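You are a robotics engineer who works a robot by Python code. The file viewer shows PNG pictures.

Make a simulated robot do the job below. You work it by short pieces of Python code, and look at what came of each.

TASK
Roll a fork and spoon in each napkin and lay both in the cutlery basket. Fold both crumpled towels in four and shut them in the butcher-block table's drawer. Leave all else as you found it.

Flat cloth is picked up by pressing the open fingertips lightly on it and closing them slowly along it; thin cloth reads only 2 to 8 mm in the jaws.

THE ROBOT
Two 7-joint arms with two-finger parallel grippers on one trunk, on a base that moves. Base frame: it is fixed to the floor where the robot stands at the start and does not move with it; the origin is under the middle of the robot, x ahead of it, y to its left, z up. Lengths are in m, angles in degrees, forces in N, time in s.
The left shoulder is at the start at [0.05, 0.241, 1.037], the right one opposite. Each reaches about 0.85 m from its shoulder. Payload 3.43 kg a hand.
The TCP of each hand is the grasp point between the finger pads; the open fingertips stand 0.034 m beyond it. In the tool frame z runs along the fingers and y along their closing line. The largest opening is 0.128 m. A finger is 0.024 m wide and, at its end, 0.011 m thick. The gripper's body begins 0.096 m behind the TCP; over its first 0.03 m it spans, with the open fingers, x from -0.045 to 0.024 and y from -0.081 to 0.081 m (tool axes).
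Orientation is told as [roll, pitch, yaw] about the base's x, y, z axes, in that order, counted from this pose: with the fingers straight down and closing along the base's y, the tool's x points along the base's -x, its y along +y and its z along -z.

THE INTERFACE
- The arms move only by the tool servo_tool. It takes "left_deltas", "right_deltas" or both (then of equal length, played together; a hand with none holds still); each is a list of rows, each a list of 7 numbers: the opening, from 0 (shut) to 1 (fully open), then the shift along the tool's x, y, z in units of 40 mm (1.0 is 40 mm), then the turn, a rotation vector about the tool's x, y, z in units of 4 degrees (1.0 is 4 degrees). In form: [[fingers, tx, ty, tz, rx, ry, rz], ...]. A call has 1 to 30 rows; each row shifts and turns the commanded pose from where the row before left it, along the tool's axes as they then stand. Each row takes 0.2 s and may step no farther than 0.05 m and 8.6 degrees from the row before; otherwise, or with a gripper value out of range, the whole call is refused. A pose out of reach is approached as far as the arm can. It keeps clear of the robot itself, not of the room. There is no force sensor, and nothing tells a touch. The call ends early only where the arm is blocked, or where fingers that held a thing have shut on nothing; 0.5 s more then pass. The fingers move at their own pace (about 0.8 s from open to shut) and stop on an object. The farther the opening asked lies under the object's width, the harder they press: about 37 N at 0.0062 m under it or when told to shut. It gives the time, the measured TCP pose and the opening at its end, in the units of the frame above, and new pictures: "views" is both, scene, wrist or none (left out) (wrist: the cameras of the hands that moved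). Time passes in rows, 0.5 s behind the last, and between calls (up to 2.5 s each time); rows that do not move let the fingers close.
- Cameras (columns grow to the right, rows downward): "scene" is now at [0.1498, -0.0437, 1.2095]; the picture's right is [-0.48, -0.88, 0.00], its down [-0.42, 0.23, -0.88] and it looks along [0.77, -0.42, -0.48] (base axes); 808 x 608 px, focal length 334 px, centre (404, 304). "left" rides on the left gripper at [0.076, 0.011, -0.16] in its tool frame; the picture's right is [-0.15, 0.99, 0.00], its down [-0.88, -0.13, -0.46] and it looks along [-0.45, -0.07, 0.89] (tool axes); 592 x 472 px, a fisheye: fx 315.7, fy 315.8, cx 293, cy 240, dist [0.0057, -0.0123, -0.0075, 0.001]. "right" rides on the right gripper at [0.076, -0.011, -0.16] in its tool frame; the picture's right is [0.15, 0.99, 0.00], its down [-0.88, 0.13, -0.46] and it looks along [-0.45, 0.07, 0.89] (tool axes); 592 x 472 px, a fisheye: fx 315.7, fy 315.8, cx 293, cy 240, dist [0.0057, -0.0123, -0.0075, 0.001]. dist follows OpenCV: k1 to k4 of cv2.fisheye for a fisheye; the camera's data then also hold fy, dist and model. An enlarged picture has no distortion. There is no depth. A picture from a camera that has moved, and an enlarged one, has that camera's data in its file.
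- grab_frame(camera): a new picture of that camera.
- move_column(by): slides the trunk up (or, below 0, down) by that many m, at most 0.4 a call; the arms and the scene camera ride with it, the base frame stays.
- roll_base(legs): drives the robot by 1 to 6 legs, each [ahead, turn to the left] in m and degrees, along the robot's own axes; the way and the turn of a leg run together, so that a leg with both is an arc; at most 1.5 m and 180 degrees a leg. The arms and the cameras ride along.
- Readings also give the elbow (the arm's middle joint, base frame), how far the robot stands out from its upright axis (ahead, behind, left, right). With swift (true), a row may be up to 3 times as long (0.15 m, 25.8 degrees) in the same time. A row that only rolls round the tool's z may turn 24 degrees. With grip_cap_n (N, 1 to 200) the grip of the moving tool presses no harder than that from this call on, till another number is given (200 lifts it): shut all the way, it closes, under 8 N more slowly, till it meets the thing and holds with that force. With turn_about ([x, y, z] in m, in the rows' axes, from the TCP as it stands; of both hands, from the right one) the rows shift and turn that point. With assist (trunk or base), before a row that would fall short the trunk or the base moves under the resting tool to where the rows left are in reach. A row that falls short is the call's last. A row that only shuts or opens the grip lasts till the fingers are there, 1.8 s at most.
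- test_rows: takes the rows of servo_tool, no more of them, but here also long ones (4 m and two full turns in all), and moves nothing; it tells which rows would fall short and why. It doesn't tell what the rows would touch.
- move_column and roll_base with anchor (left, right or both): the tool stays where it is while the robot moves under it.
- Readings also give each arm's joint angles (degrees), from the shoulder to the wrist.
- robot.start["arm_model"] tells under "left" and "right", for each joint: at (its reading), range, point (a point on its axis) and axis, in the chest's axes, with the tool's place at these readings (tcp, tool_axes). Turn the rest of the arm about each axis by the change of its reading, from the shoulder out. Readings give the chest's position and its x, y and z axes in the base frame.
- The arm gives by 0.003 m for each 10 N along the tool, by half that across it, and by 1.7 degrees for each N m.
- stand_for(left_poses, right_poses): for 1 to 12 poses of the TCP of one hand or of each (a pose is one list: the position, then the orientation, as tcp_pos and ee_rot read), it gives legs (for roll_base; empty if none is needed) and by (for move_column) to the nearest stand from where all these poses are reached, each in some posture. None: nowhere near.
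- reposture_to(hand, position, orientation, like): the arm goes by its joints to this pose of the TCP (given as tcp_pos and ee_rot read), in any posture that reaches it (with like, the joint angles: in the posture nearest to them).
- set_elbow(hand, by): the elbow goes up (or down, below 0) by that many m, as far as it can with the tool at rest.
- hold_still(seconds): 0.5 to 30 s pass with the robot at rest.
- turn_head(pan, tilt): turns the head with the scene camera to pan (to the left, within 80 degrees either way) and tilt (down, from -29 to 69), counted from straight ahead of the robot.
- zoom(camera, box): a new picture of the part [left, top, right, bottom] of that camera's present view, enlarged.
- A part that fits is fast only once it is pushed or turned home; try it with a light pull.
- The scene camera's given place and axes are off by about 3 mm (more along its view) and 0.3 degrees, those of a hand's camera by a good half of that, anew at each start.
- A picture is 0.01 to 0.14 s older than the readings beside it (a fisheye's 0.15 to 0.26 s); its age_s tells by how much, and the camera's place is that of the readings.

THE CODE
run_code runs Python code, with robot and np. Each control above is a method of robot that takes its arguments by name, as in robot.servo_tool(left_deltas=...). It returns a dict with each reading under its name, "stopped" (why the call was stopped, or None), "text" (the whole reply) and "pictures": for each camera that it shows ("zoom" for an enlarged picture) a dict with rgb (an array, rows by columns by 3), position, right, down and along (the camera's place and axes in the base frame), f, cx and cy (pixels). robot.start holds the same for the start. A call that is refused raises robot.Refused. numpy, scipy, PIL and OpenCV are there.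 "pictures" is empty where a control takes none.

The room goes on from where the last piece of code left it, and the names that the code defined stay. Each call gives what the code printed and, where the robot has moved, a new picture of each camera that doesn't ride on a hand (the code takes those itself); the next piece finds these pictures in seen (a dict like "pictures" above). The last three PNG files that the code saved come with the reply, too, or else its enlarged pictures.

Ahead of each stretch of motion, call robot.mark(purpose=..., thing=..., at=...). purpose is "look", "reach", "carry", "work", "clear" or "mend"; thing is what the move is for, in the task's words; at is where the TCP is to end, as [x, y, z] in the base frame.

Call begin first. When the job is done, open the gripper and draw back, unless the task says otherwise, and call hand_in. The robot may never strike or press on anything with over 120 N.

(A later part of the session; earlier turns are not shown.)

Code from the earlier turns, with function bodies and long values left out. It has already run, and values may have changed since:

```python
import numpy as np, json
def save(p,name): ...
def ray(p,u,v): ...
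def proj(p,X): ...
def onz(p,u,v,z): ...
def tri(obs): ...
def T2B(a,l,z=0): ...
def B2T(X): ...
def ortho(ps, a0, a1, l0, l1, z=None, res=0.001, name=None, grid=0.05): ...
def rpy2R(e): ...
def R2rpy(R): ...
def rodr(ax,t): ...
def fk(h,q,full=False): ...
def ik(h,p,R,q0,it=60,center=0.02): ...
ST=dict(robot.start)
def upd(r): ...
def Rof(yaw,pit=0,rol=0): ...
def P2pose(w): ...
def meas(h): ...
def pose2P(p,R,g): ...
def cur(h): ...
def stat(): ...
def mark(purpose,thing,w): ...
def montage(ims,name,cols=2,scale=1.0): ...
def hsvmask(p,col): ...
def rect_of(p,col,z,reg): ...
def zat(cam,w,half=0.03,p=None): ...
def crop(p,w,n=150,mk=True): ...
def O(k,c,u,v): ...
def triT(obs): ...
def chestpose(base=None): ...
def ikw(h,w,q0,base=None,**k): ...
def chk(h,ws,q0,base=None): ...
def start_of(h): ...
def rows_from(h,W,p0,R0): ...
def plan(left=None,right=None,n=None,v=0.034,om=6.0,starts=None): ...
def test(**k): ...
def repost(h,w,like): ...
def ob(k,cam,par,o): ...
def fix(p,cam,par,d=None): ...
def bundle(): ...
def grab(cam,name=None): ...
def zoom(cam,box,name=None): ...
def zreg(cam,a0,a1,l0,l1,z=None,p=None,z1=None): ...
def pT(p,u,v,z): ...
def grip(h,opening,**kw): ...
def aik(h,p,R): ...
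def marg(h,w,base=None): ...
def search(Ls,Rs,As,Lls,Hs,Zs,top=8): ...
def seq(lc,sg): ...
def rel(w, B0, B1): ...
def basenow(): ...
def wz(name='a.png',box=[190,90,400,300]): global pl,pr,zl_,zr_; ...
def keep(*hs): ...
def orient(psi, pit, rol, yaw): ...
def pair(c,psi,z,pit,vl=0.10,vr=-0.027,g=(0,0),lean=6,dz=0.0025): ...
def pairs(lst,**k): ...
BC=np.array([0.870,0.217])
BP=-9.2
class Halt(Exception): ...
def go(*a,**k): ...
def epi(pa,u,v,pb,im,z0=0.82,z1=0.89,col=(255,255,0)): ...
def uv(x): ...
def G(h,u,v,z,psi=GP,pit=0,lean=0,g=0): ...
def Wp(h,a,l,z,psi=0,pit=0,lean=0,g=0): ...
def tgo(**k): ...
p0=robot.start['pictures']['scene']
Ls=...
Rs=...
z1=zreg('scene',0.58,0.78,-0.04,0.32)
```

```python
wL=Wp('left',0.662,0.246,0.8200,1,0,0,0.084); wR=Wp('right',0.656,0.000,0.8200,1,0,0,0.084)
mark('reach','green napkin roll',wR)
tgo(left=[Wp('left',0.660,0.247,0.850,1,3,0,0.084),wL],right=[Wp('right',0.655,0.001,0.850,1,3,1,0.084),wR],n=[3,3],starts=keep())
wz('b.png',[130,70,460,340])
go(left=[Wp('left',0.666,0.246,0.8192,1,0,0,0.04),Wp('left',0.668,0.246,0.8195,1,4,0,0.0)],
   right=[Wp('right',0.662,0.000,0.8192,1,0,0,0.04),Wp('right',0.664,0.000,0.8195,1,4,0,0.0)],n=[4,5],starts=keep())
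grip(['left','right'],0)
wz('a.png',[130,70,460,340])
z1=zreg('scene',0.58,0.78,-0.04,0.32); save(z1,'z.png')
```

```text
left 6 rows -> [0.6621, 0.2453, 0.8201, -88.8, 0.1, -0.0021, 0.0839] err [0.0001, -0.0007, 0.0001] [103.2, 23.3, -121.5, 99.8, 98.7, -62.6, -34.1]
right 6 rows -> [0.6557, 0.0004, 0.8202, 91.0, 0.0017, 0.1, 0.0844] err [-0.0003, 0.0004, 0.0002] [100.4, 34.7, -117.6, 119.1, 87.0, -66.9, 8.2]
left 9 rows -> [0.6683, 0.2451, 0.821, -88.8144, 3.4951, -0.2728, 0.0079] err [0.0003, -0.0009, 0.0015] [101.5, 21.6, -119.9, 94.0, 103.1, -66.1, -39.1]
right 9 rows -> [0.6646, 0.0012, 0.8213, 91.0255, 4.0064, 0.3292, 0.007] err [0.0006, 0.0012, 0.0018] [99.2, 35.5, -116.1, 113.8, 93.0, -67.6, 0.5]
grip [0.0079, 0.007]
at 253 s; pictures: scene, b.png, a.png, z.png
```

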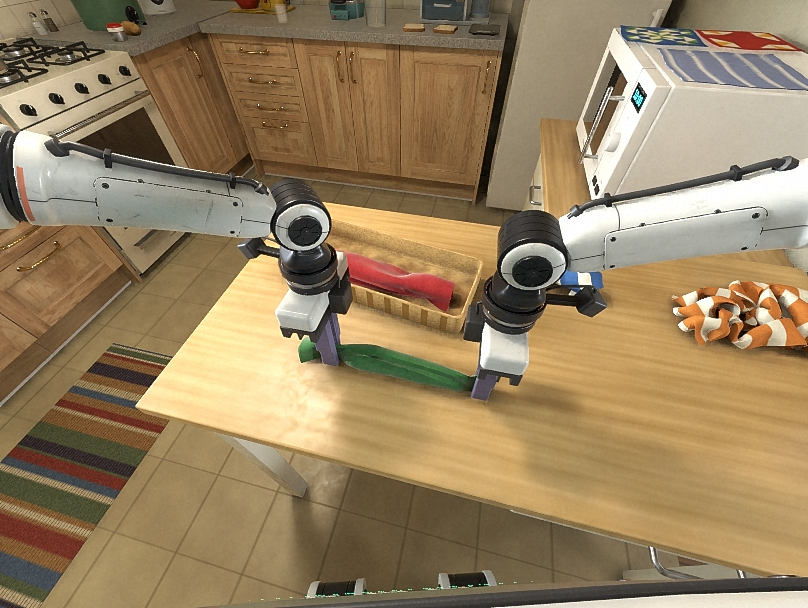

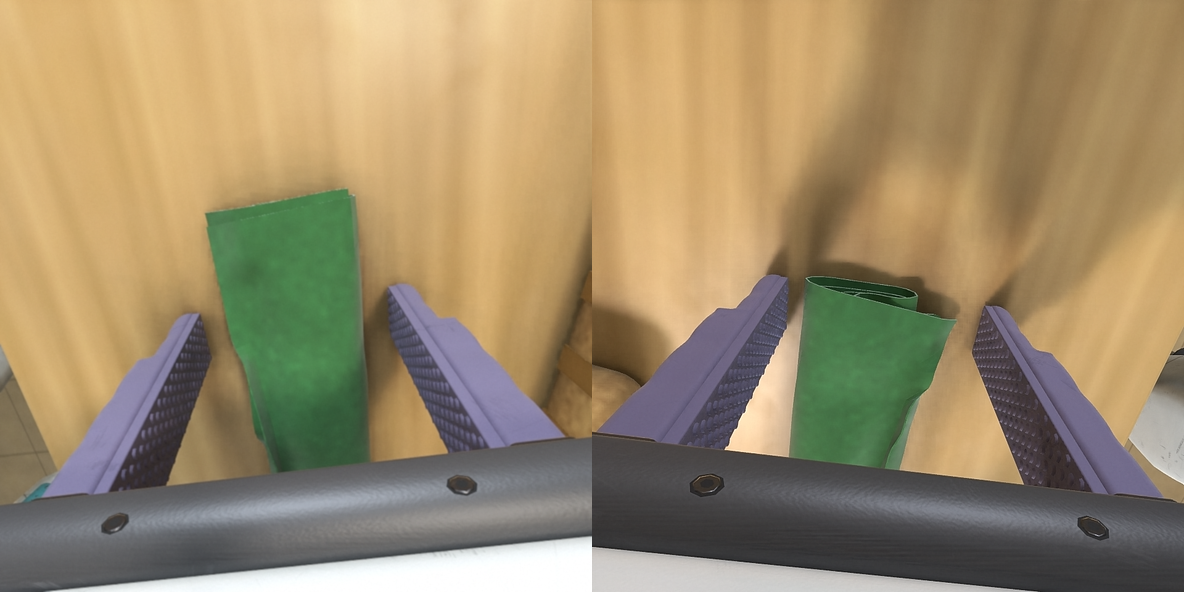

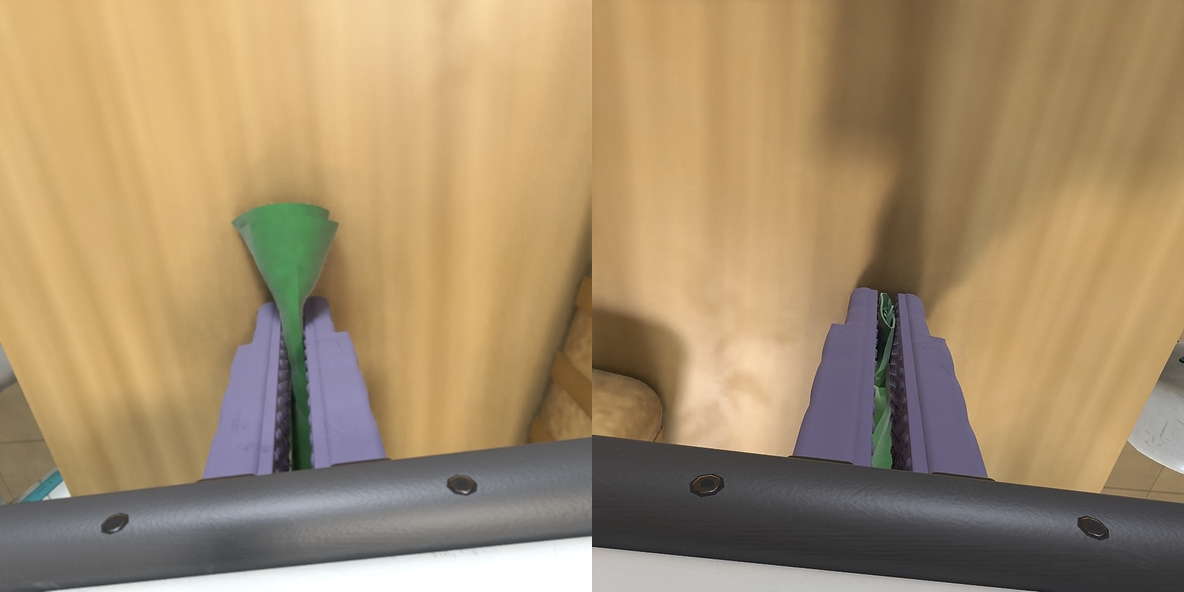

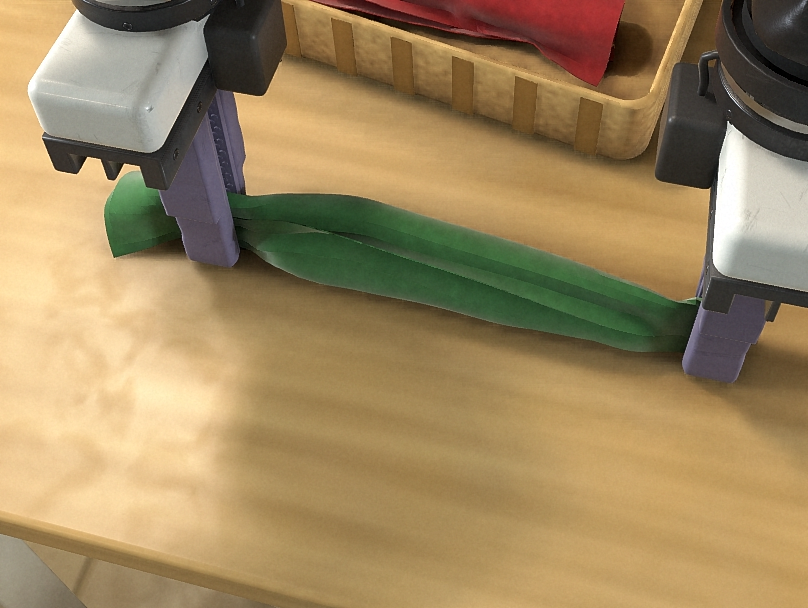

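```python
zb=zreg('scene',0.76,0.99,0.0,0.44); save(zb,'z.png')
ortho([zb],0.74,1.0,0.0,0.44,z=0.83,res=0.0005,name='o.png',grid=0.02)
BU=np.array([np.cos(np.radians(BP)),np.sin(np.radians(BP))]); BV=np.array([-BU[1],BU[0]])
ct=np.array(BC[:2])+0.044*BU+0.002*BV
kw=dict(vl=0.106,vr=-0.142,lean=0,dz=0.0)
path=[((0.668,0.141),1,0.850,0),((0.70,0.150),0,0.900,-8),((0.80,0.185),-5,0.915,-22),(ct-0.012*BU,BP,0.893,-34),(ct,BP,0.850,-38),(ct,BP,0.837,-38)]
P=pairs(path,**kw); print(P if isinstance(P,dict) else np.round(P,3))
```

```text
[[[ 6.6600e-01  2.4700e-01  8.5000e-01 -8.9000e+01  0.0000e+00
    0.0000e+00  0.0000e+00]
  [ 7.0000e-01  2.5600e-01  9.0000e-01 -9.0000e+01 -8.0000e+00
    0.0000e+00  0.0000e+00]
  [ 8.0900e-01  2.9100e-01  9.1500e-01 -9.4638e+01 -2.1924e+01
   -1.8710e+00  0.0000e+00]
  [ 9.1900e-01  3.1800e-01  8.9300e-01 -9.7648e+01 -3.3657e+01
   -5.1290e+00  0.0000e+00]
  [ 9.3100e-01  3.1700e-01  8.5000e-01 -9.7273e+01 -3.7641e+01
   -5.6490e+00  0.0000e+00]
  [ 9.3100e-01  3.1700e-01  8.3700e-01 -9.7273e+01 -3.7641e+01
   -5.6490e+00  0.0000e+00]]

 [[ 6.7000e-01 -1.0000e-03  8.5000e-01  9.1000e+01  0.0000e+00
    0.0000e+00  0.0000e+00]
  [ 7.0000e-01  8.0000e-03  9.0000e-01  9.0000e+01 -8.0000e+00
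    0.0000e+00  0.0000e+00]
  [ 7.8800e-01  4.4000e-02  9.1500e-01  8.5362e+01 -2.1924e+01
   -1.8710e+00  0.0000e+00]
  [ 8.7900e-01  7.4000e-02  8.9300e-01  8.2352e+01 -3.3657e+01
   -5.1290e+00  0.0000e+00]
  [ 8.9100e-01  7.2000e-02  8.5000e-01  8.2727e+01 -3.7641e+01
   -5.6490e+00  0.0000e+00]
  [ 8.9100e-01  7.2000e-02  8.3700e-01  8.2727e+01 -3.7641e+01
   -5.6490e+00  0.0000e+00]]]
at 256 s; pictures: z.png, o.png
```

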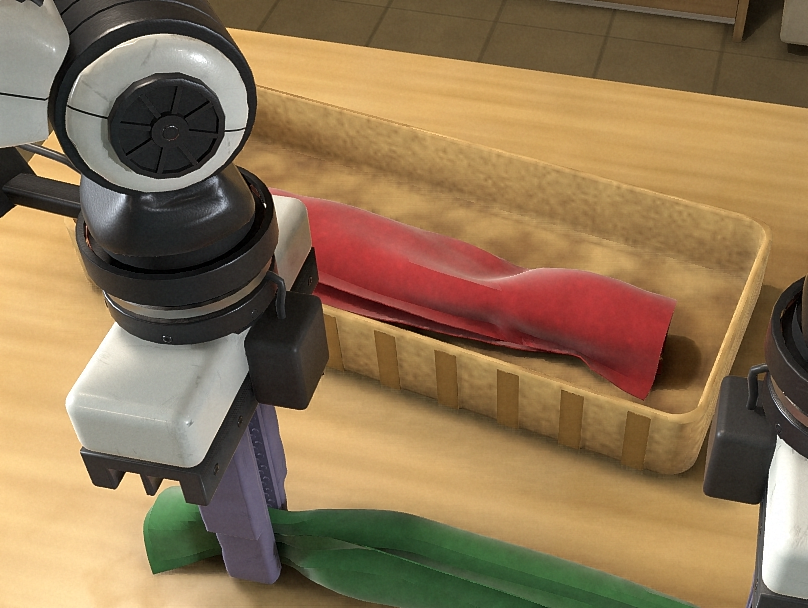

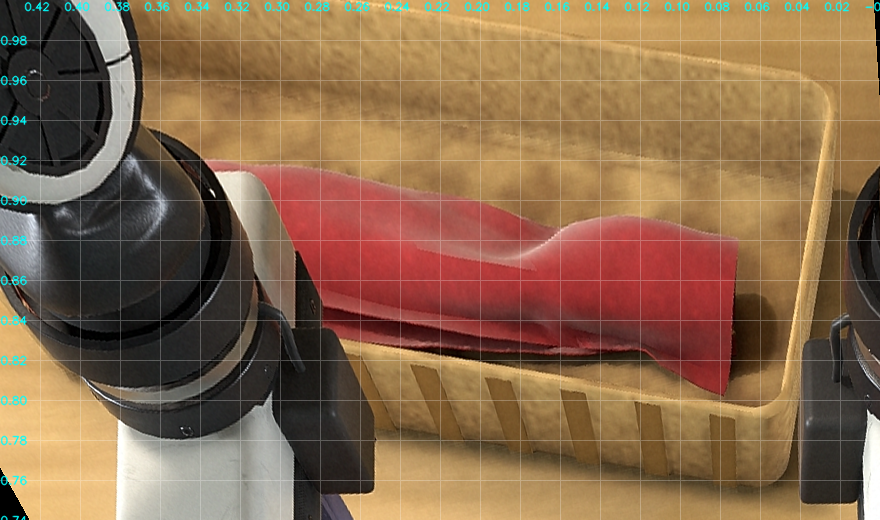

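```python
PL,PR=[list(x) for x in P]
test(left=PL,right=PR,starts=keep())
mark('carry','green napkin roll',PR[-1])
tgo(left=PL[:4],right=PR[:4],n=[3,3,4,4],starts=keep())
print(ST['left_grip_width'],ST['right_grip_width'])
zb=zreg('scene',0.76,0.99,0.0,0.44); save(zb,'z.png')
pl=grab('left'); pr=grab('right'); montage([pl['rgb'],pr['rgb']],'w.png',2)
```

```text
14 rows: every row is in reach
left 14 rows -> [0.9188, 0.3183, 0.8931, -97.7414, -33.8296, -5.3493, 0.0067] err [-0.0, -0.0002, 0.0001] [96.6, 22.7, -112.8, 67.5, 90.4, -41.5, -66.4]
right 14 rows -> [0.8795, 0.0747, 0.8924, 82.4009, -33.2663, -5.0211, 0.0063] err [0.0003, 0.001, -0.0006] [104.8, 15.4, -119.3, 90.5, 69.8, -71.5, 16.8]
0.0067 0.0063
at 262 s; pictures: scene, z.png, w.png
```

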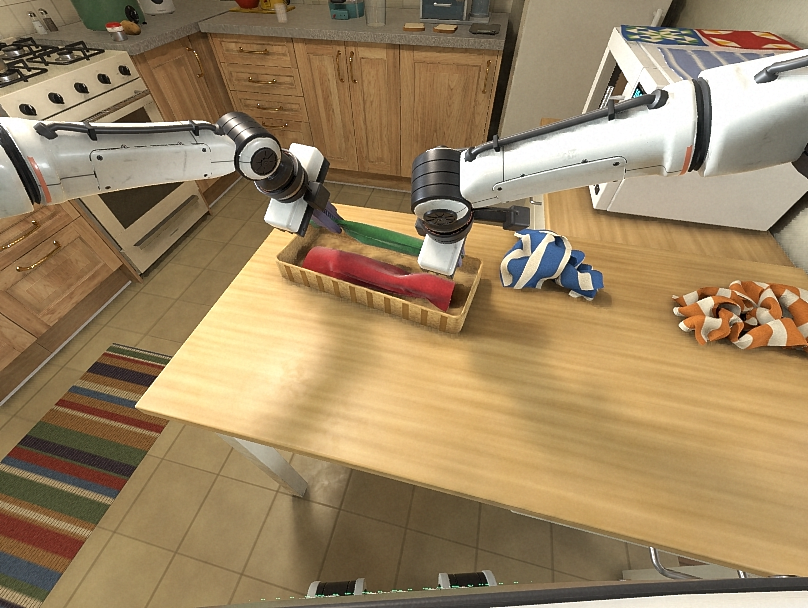

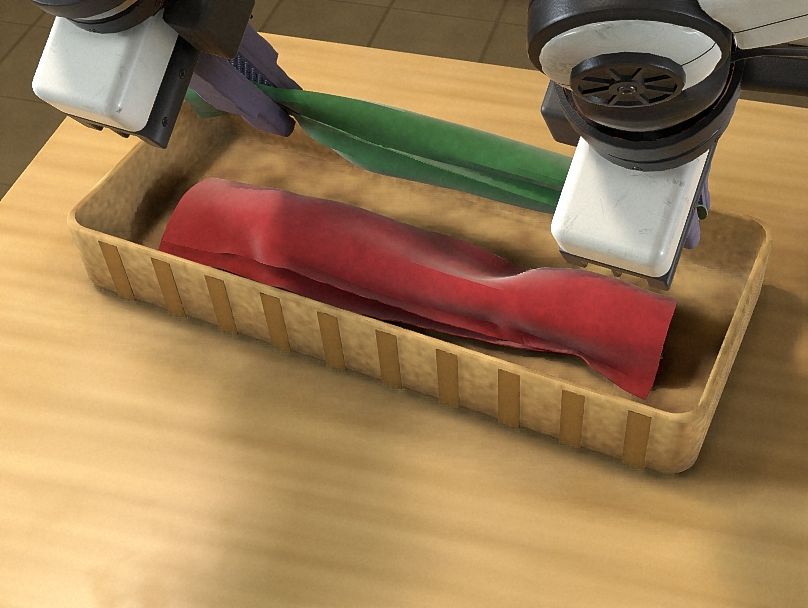

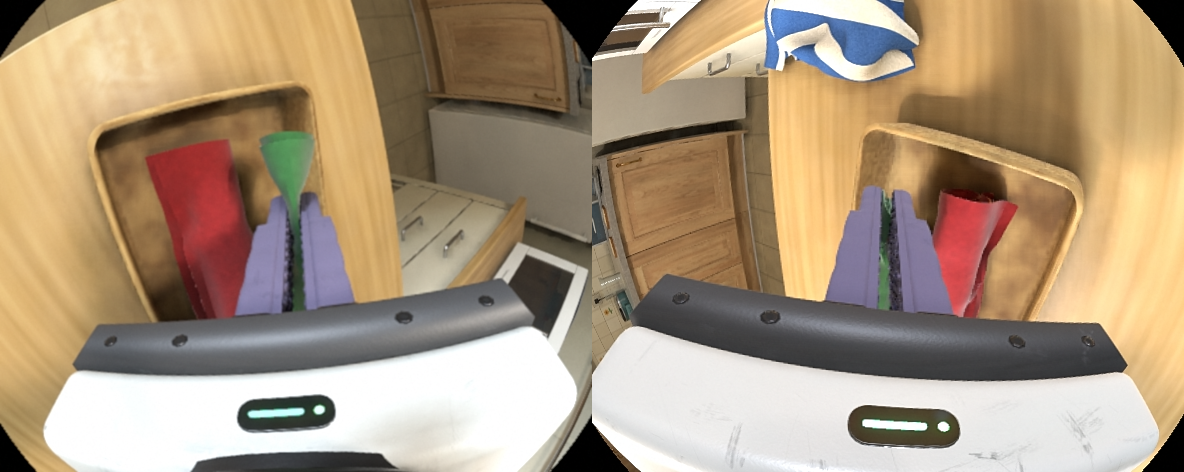

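```python
P2=pairs([(ct,BP,0.858,-38),(ct-0.001*BU,BP,0.837,-38)],vl=0.105,vr=-0.141,lean=0,dz=0.0)
tgo(left=list(P2[0]),right=list(P2[1]),n=[3,3],starts=keep())
zb=zreg('scene',0.76,0.99,0.0,0.44); save(zb,'z.png')
wz('a.png',[130,70,460,340])
```

```text
left 6 rows -> [0.9297, 0.3159, 0.8376, -97.343, -37.7325, -5.7228, 0.0065] err [0.0002, 0.0002, 0.0006] [91.0, 20.8, -116.6, 64.9, 83.9, -31.2, -61.3]
right 6 rows -> [0.8905, 0.0734, 0.8362, 82.8063, -37.4667, -5.4236, 0.0063] err [0.0003, 0.0005, -0.0008] [98.7, 12.4, -124.3, 87.9, 60.3, -68.2, 24.1]
at 265 s; pictures: scene, z.png, a.png
```

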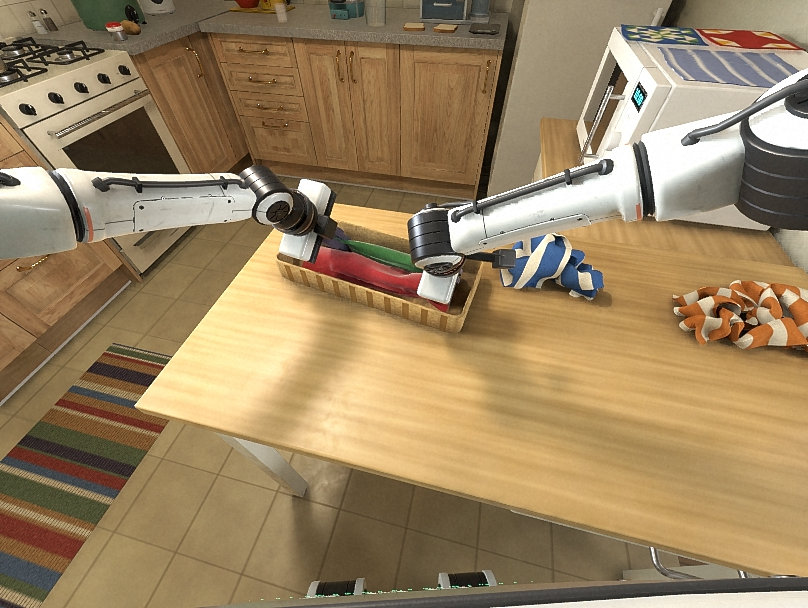

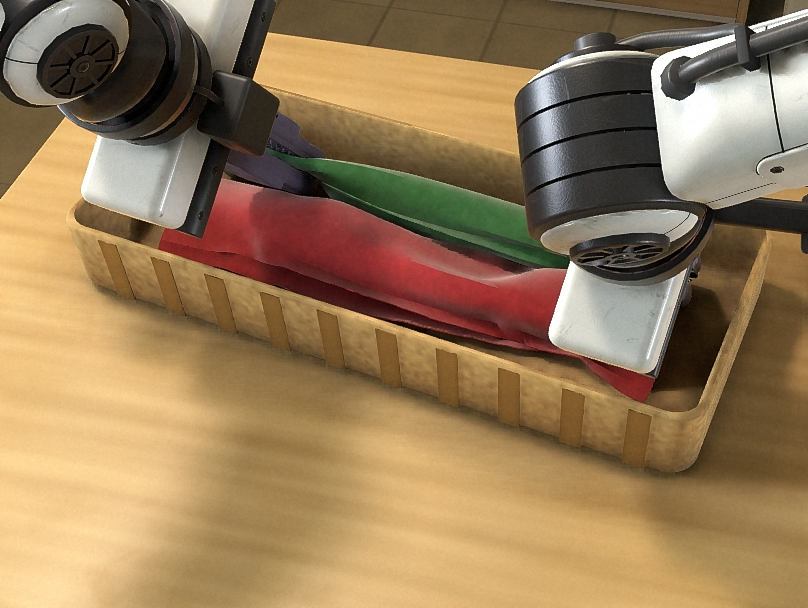

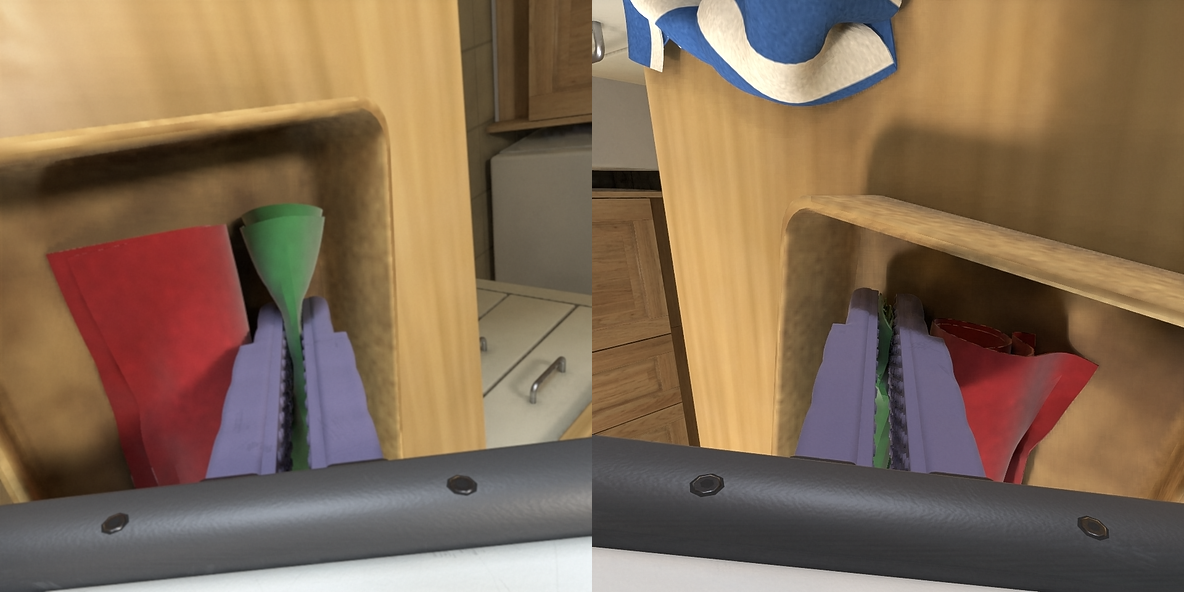

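```python
obsB=[grab('right')]
kw=dict(vl=0.105,vr=-0.141,lean=0,dz=0.0)
Pa=pairs([(ct+0.007*BU,BP,0.843,-38)],g=(0.032,0.032),**kw)
mark('clear','green napkin roll',[0.84,0.07,0.96])
go(left=list(Pa[0]),right=list(Pa[1]),n=[4],starts=keep())
Pb=pairs([(ct-0.022*BU,BP,0.882,-36),(ct-0.05*BU,BP,0.95,-22)],g=(0.034,0.034),**kw)
L=list(Pb[0])+[Wp('left',0.78,0.36,1.00,0,-5,0,0.034)]
R=list(Pb[1])+[Wp('right',0.84,-0.03,1.02,0,-8,0,0.034)]
tgo(left=L,right=R,n=[3,3,4],starts=keep())
zb=zreg('scene',0.76,0.99,0.0,0.44); save(zb,'z.png')
pl=grab('left'); pr=grab('right'); montage([pl['rgb'],pr['rgb']],'w.png',2)
```

```text
left 4 rows -> [0.9375, 0.3145, 0.8439, -97.1142, -37.6562, -5.5268, 0.032] err [0.0, 0.0, 0.0009] [90.9, 19.6, -115.5, 62.6, 85.6, -32.3, -63.3]
right 4 rows -> [0.8977, 0.0726, 0.8425, 82.8475, -37.2574, -5.4771, 0.032] err [-0.0005, 0.001, -0.0005] [99.1, 12.7, -123.8, 86.7, 61.2, -68.0, 22.2]
left 10 rows -> [0.7794, 0.3602, 1.0004, -89.8913, -5.2002, -0.0905, 0.0351] err [-0.0006, 0.0002, 0.0004] [113.3, 25.8, -112.1, 69.0, 111.7, -82.6, -67.5]
right 10 rows -> [0.8409, -0.029, 1.02, 90.0, -8.1, 0.0, 0.0322] err [0.0009, 0.001, 0.0] [115.5, 37.1, -105.6, 88.0, 102.7, -87.7, -25.3]
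at 269 s; pictures: scene, z.png, w.png
```

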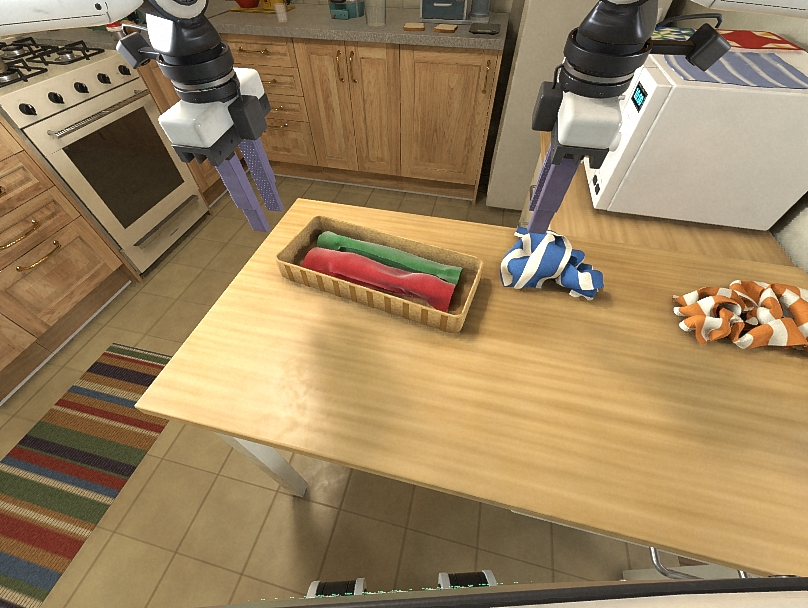

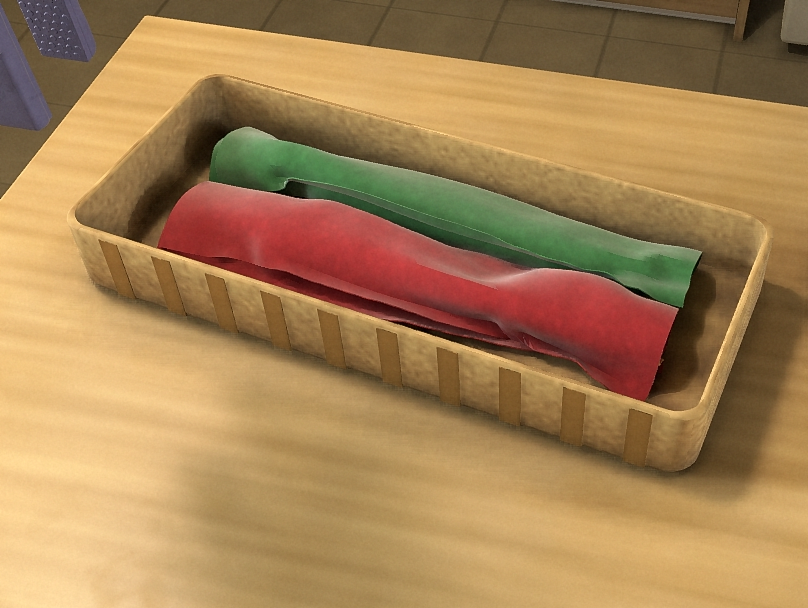

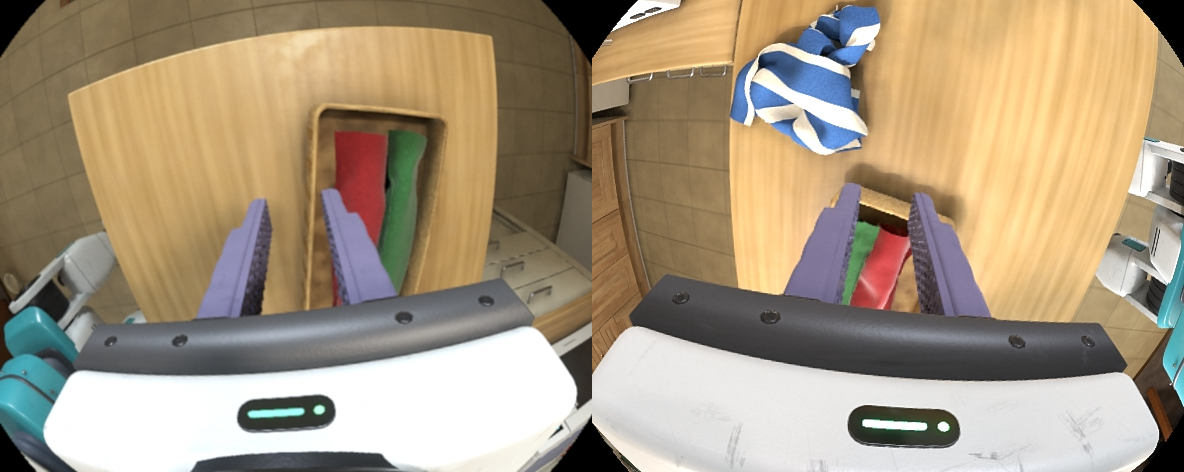

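```python
z1=zoom('left',[300,90,480,320],'l.png'); z2=zoom('right',[210,170,370,330],'r.png')
z3=zoom('scene',[380,240,480,320],'z.png'); z4=zoom('scene',[295,215,395,290],'z.png')
montage([z1['rgb'],z2['rgb']],'a.png',2)
montage([z4['rgb'],z3['rgb']],'b.png',2)
bs=zoom('scene',[485,215,620,310],'z.png'); br=zoom('right',[120,0,310,170],'r.png')
montage([bs['rgb'],br['rgb']],'c.png',2)
print(bs['rgb'].shape,br['rgb'].shape)
import os
for f in ['l.png','r.png','z.png']: os.remove(f)
```

```text
(608, 808, 3) (592, 592, 3)
at 269 s; pictures: a.png, b.png, c.png
```

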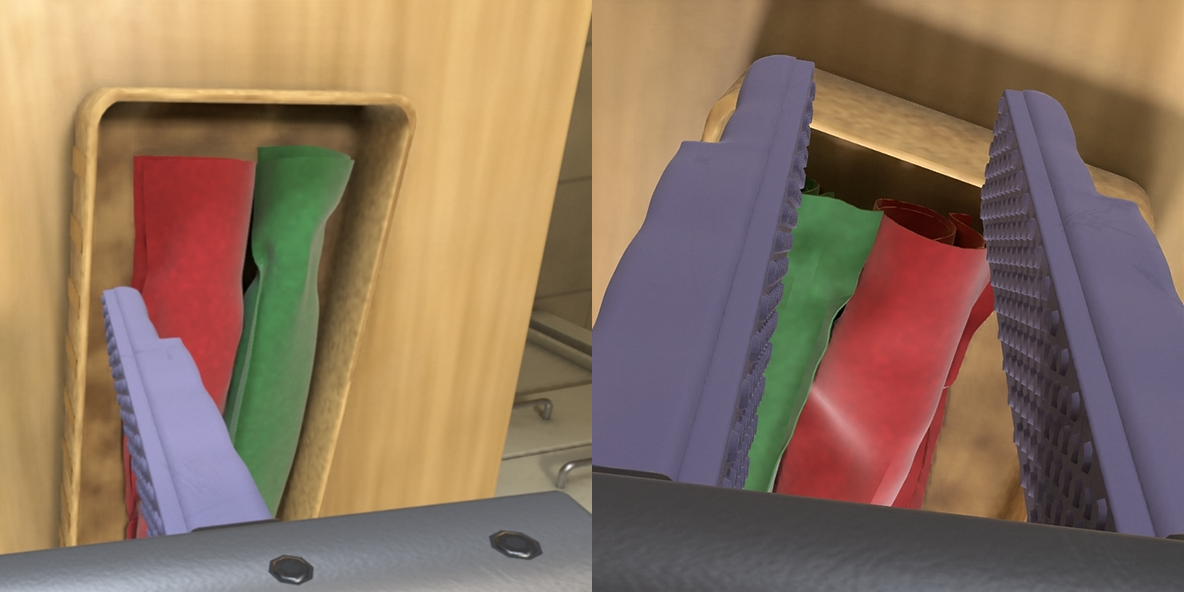

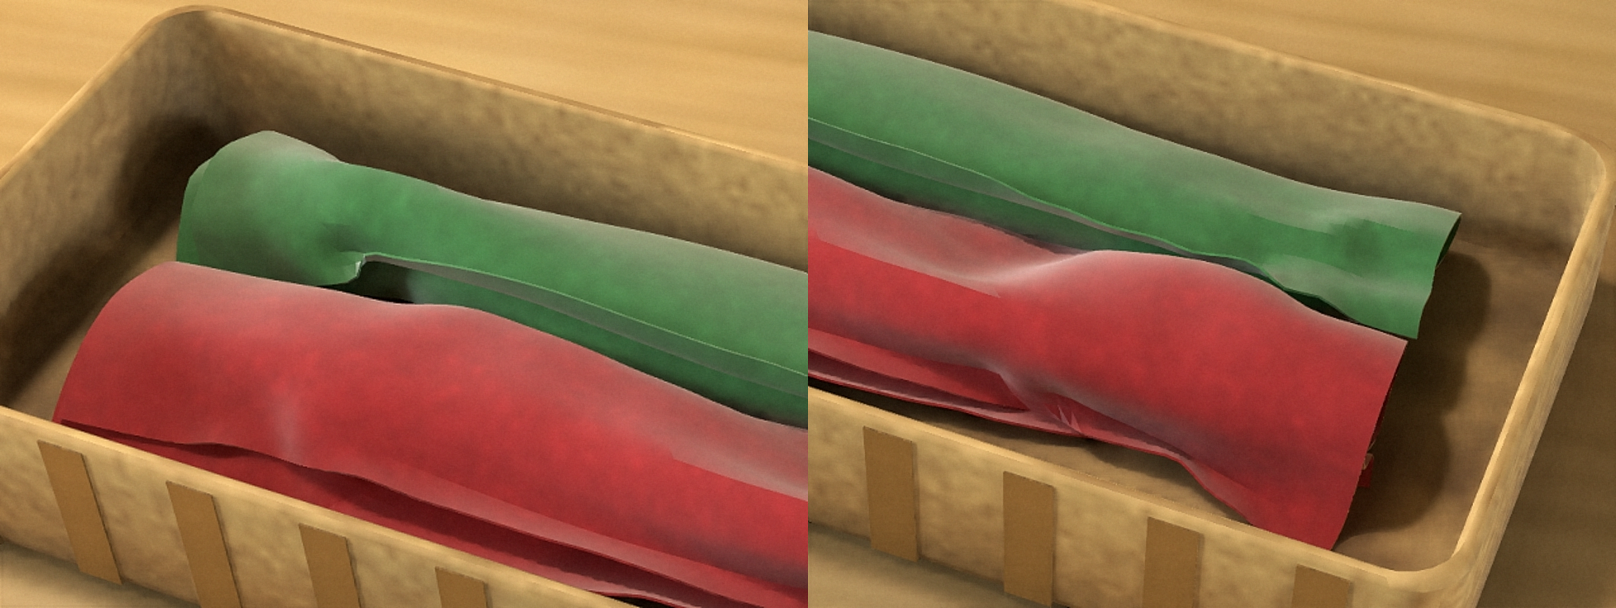

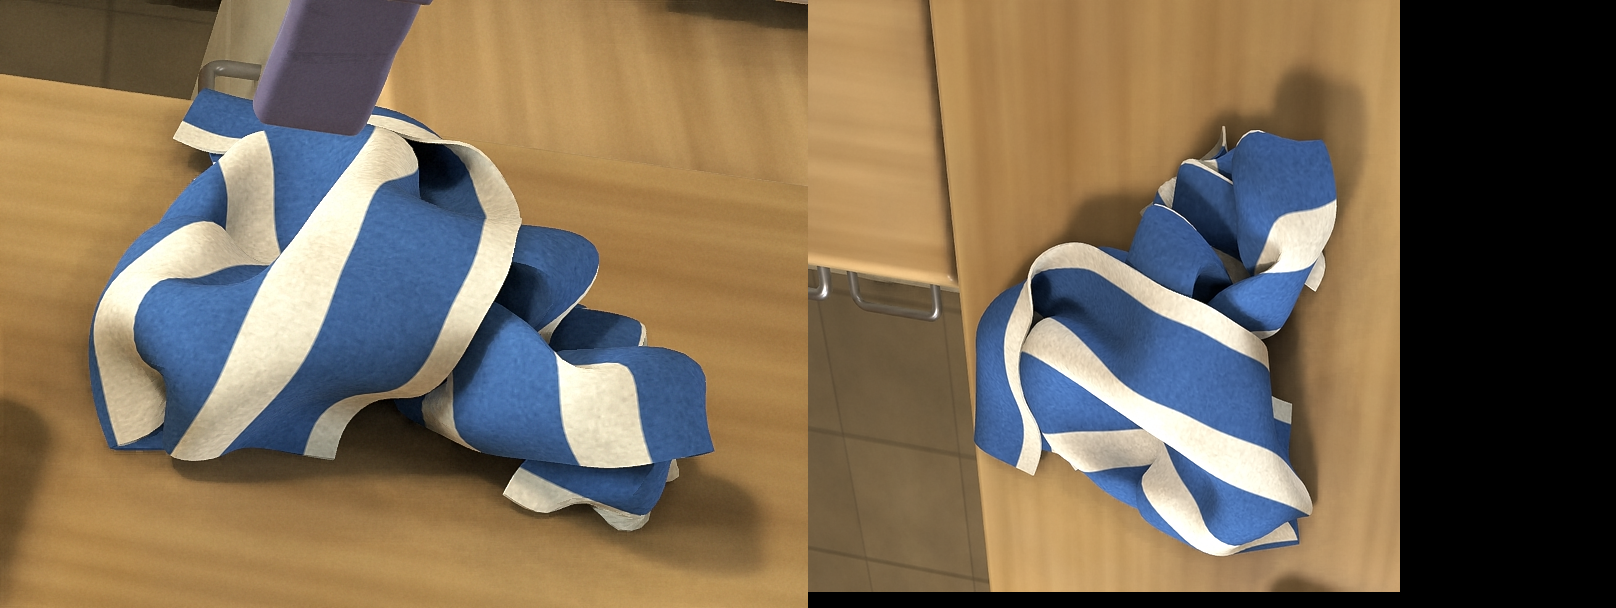

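```python
C1=triT([(bs,333,459),(br,484,403)]); print('C1',C1)
C1b=triT([(bs,304,453),(br,481,421)]); print('C1b',C1b)
C2=triT([(bs,174,137),(br,225,474)]); print('C2',C2)
C2b=triT([(bs,183,122),(br,208,467)]); print('C2b',C2b)
C2c=triT([(bs,201,89),(br,167,443)]); print('C2c',C2c)
C3=triT([(bs,504,493),(br,508,289)]); print('C3',C3)
```

```text
C1 ([0.911, -0.096, 0.8199], [0.001, 0.001])
C1b ([0.9117, -0.0869, 0.8196], [0.0011, 0.0011])
C2 ([1.0554, -0.0381, 0.8313], [0.0006, 0.0006])
C2b ([1.0649, -0.0407, 0.832], [0.0002, 0.0002])
C2c ([1.0922, -0.0486, 0.8279], [0.001, 0.001])
C3 ([0.9034, -0.1477, 0.8246], [0.0011, 0.0011])
at 269 s; pictures: none, as the robot has not moved
```

```python
def dens(P,step=2):
    P=np.array(P,float); out=[]
    for a,b in zip(P[:-1],P[1:]):
        n=max(1,int(np.linalg.norm(b-a)/step)); out+= [a+(b-a)*i/n for i in range(n)]
    return np.array(out+[P[-1]])
def match_curve(pa,A,pb,B,zr=(0.815,0.93)):
    Bd=dens(B); res=[]
    for u,v in A:
        c=[]
        for j,(x,y) in enumerate(Bd):
            X,e=triT([(pa,u,v),(pb,x,y)])
            if zr[0]<X[2]<zr[1]: c.append((e[0],j,X))
        c.sort(key=lambda t:t[0]); res.append(c[0] if c else None); print((u,v),c[0] if c else None)
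    return res
_=match_curve(bs,[(333,459),(345,425),(365,402),(420,395),(445,378),(480,320),(505,280),(520,220),(510,180),(480,148),(440,140),(375,113),(210,152),(174,137)],
  br,[(484,403),(465,397),(460,345),(440,318),(400,298),(340,270),(275,243),(240,252),(222,275),(228,320),(215,350),(215,385),(232,440),(225,474)])
a1=zat('scene',(0.915,-0.09,0.83),0.05); a2=zat('right',(0.915,-0.09,0.83),0.05); a3=zat('scene',(1.06,-0.05,0.835),0.05); a4=zat('right',(1.06,-0.05,0.835),0.05)
montage([a1['rgb'],a2['rgb'],a3['rgb'],a4['rgb']],'a.png',2)
ortho([br],0.86,1.11,-0.24,0.02,z=0.83,res=0.0004,name='o.png',grid=0.02)
```

```text
(333, 459) (0.0005, 3, [0.9152, -0.0969, 0.816])
(345, 425) (0.0008, 9, [0.9196, -0.0975, 0.8277])
(365, 402) (0.0002, 9, [0.9155, -0.0982, 0.8432])
(420, 395) (0.0001, 27, [0.9175, -0.1137, 0.8481])
(445, 378) (0.0001, 32, [0.9156, -0.1176, 0.8586])
(480, 320) (0.0, 102, [0.9857, -0.1448, 0.8251])
(505, 280) (0.0, 100, [0.9711, -0.141, 0.8557])
(520, 220) (0.0, 134, [1.0003, -0.1471, 0.8585])
(510, 180) (0.0, 154, [1.0171, -0.144, 0.8617])
(480, 148) (0.0, 171, [1.028, -0.1335, 0.8652])
(440, 140) (0.0001, 188, [1.0275, -0.12, 0.8665])
(375, 113) (0.0002, 215, [1.0327, -0.0973, 0.8702])
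(210, 152) (0.0002, 262, [1.052, -0.051, 0.83])
(174, 137) (0.0006, 273, [1.0554, -0.0381, 0.8313])
at 269 s; pictures: a.png, o.png
```

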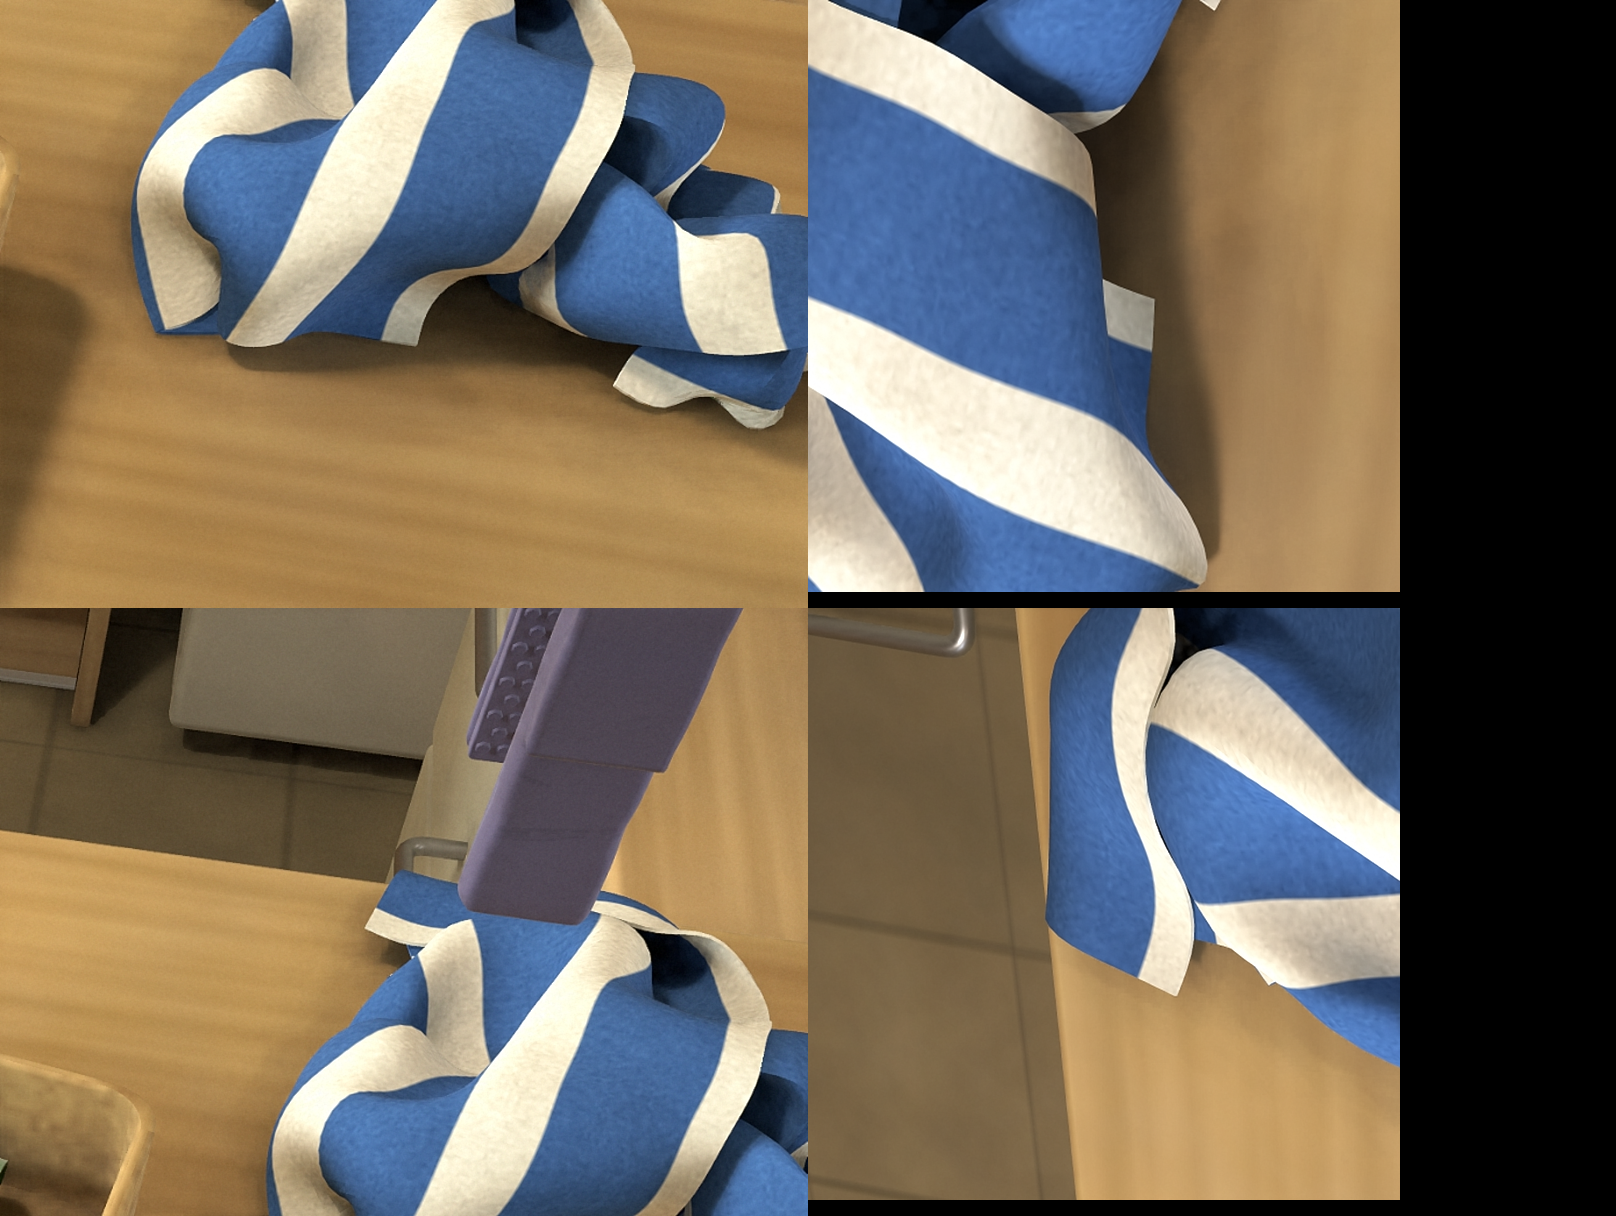

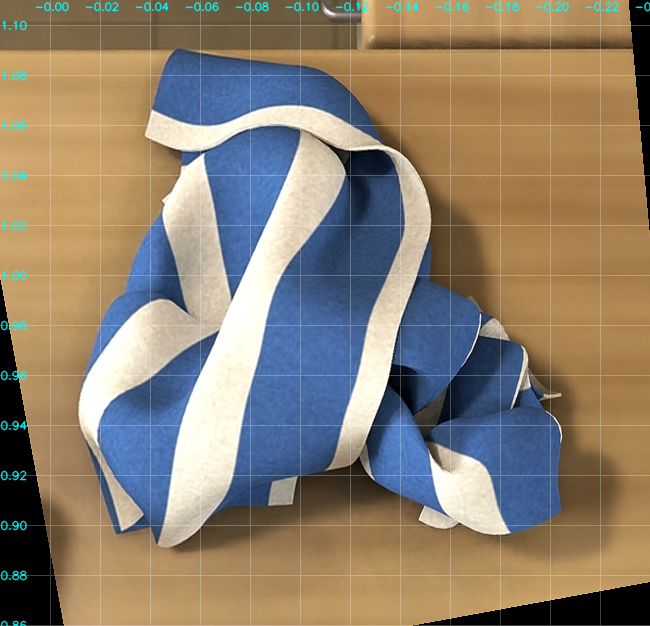

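```python
stat()
print('cabinet foot',pT(p0,1040/1.5,545/1.5,0),pT(p0,1180/1.5,665/1.5,0),'table leg',pT(p0,845/1.5,848/1.5,0))
ortho([p0],-0.2,1.6,-2.0,0.4,z=0.0001,res=0.003,name='o.png',grid=0.2)
c2=Wp('left',1.066,-0.050,0.828,-35,-33,0,0.03)
Ls=[c2,Wp('left',0.74,-0.08,1.24,0,-45,0),Wp('left',0.58,0.0,1.26,0,0,0),Wp('left',1.03,0.0,0.88,0,-45,0),Wp('left',0.635,0.0,0.835,0,-15,0)]
Rs=[Wp('right',0.58,-0.30,1.26,0,0,0),Wp('right',1.03,-0.30,0.88,0,-45,0),Wp('right',0.635,-0.30,0.835,0,-15,0)]
search(Ls,Rs,[0.28,0.30,0.32],[-0.18,-0.22,-0.26],[-5,0,5],[1.10,1.168,1.22])
```

```text
left [0.7794, 0.3602, 1.0004, -89.8913, -5.2002, -0.0905, 0.0351] [113.3, 25.8, -112.1, 69.0, 111.7, -82.6, -67.5]
right [0.8409, -0.029, 1.02, 90.0, -8.1, 0.0, 0.0322] [115.5, 37.1, -105.6, 88.0, 102.7, -87.7, -25.3]
base [0.265 0.023] 16.4 chest z 1.1682 t 268.8 out [0.64, 0.28, 0.43, 0.48]
cabinet foot [ 1.2747 -1.9203  0.    ] [ 0.7528 -1.7998  0.    ] table leg [ 0.5571 -0.5912  0.    ]
2.5 [0.32, -0.18, 0.0, 1.22] [22.0, 3.0, 8.0, 48.0, 3.0, 6.0, 46.0, 7.0]
2.1 [0.3, -0.18, -5.0, 1.22] [23.0, 6.0, 12.0, 47.0, 2.0, 15.0, 35.0, 14.0]
1.7 [0.3, -0.18, 0.0, 1.168] [13.0, 9.0, 5.0, 52.0, 2.0, 9.0, 45.0, 6.0]
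1.3 [0.28, -0.18, -5.0, 1.168] [15.0, 12.0, 5.0, 51.0, 1.0, 10.0, 33.0, 14.0]
1.1 [0.32, -0.22, 0.0, 1.22] [23.0, 3.0, 11.0, 46.0, 1.0, 6.0, 40.0, 8.0]
1.1 [0.32, -0.26, 0.0, 1.22] [20.0, 6.0, 12.0, 49.0, 1.0, 6.0, 33.0, 8.0]
1.0 [0.3, -0.26, -5.0, 1.22] [21.0, 10.0, 12.0, 47.0, 1.0, 13.0, 22.0, 14.0]
0.9 [0.3, -0.22, -5.0, 1.22] [23.0, 6.0, 12.0, 49.0, 1.0, 14.0, 29.0, 15.0]
at 269 s; pictures: o.png
```

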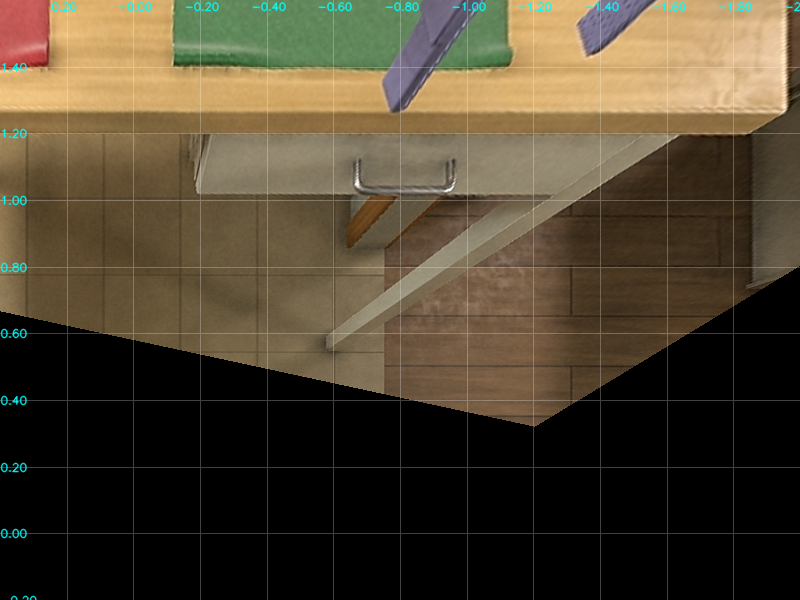

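```python
pr=grab('right')
ortho([obsB[0],pr],-0.8,1.0,-1.3,0.6,z=0.0001,res=0.003,name='o.png',grid=0.2)
save(pr,'r.png')
print(ST['right_elbow'] if 'right_elbow' in ST else [k for k in ST])
```

```text
[0.547, -0.4671, 1.275]
at 269 s; pictures: o.png, r.png
```

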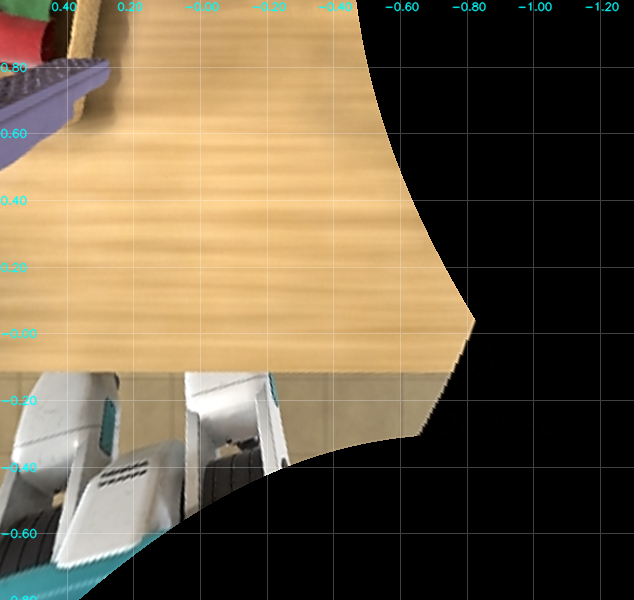

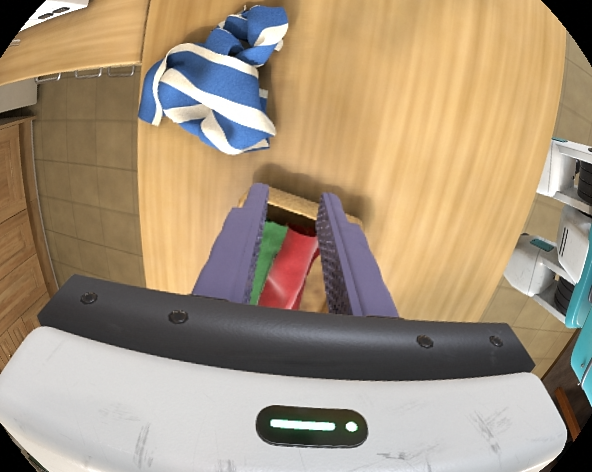

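```python
robot.mark(purpose='look',thing='floor on the way to the towels',at=list(map(float,T2B(0.32,-0.22,1.0))))
r=upd(robot.turn_head(pan=-80,tilt=38)); ph=grab('scene')
ortho([ph],-0.8,1.2,-1.8,0.2,z=0.0001,res=0.003,name='o.png',grid=0.2)
```

```text
at 271 s; pictures: scene, o.png
```

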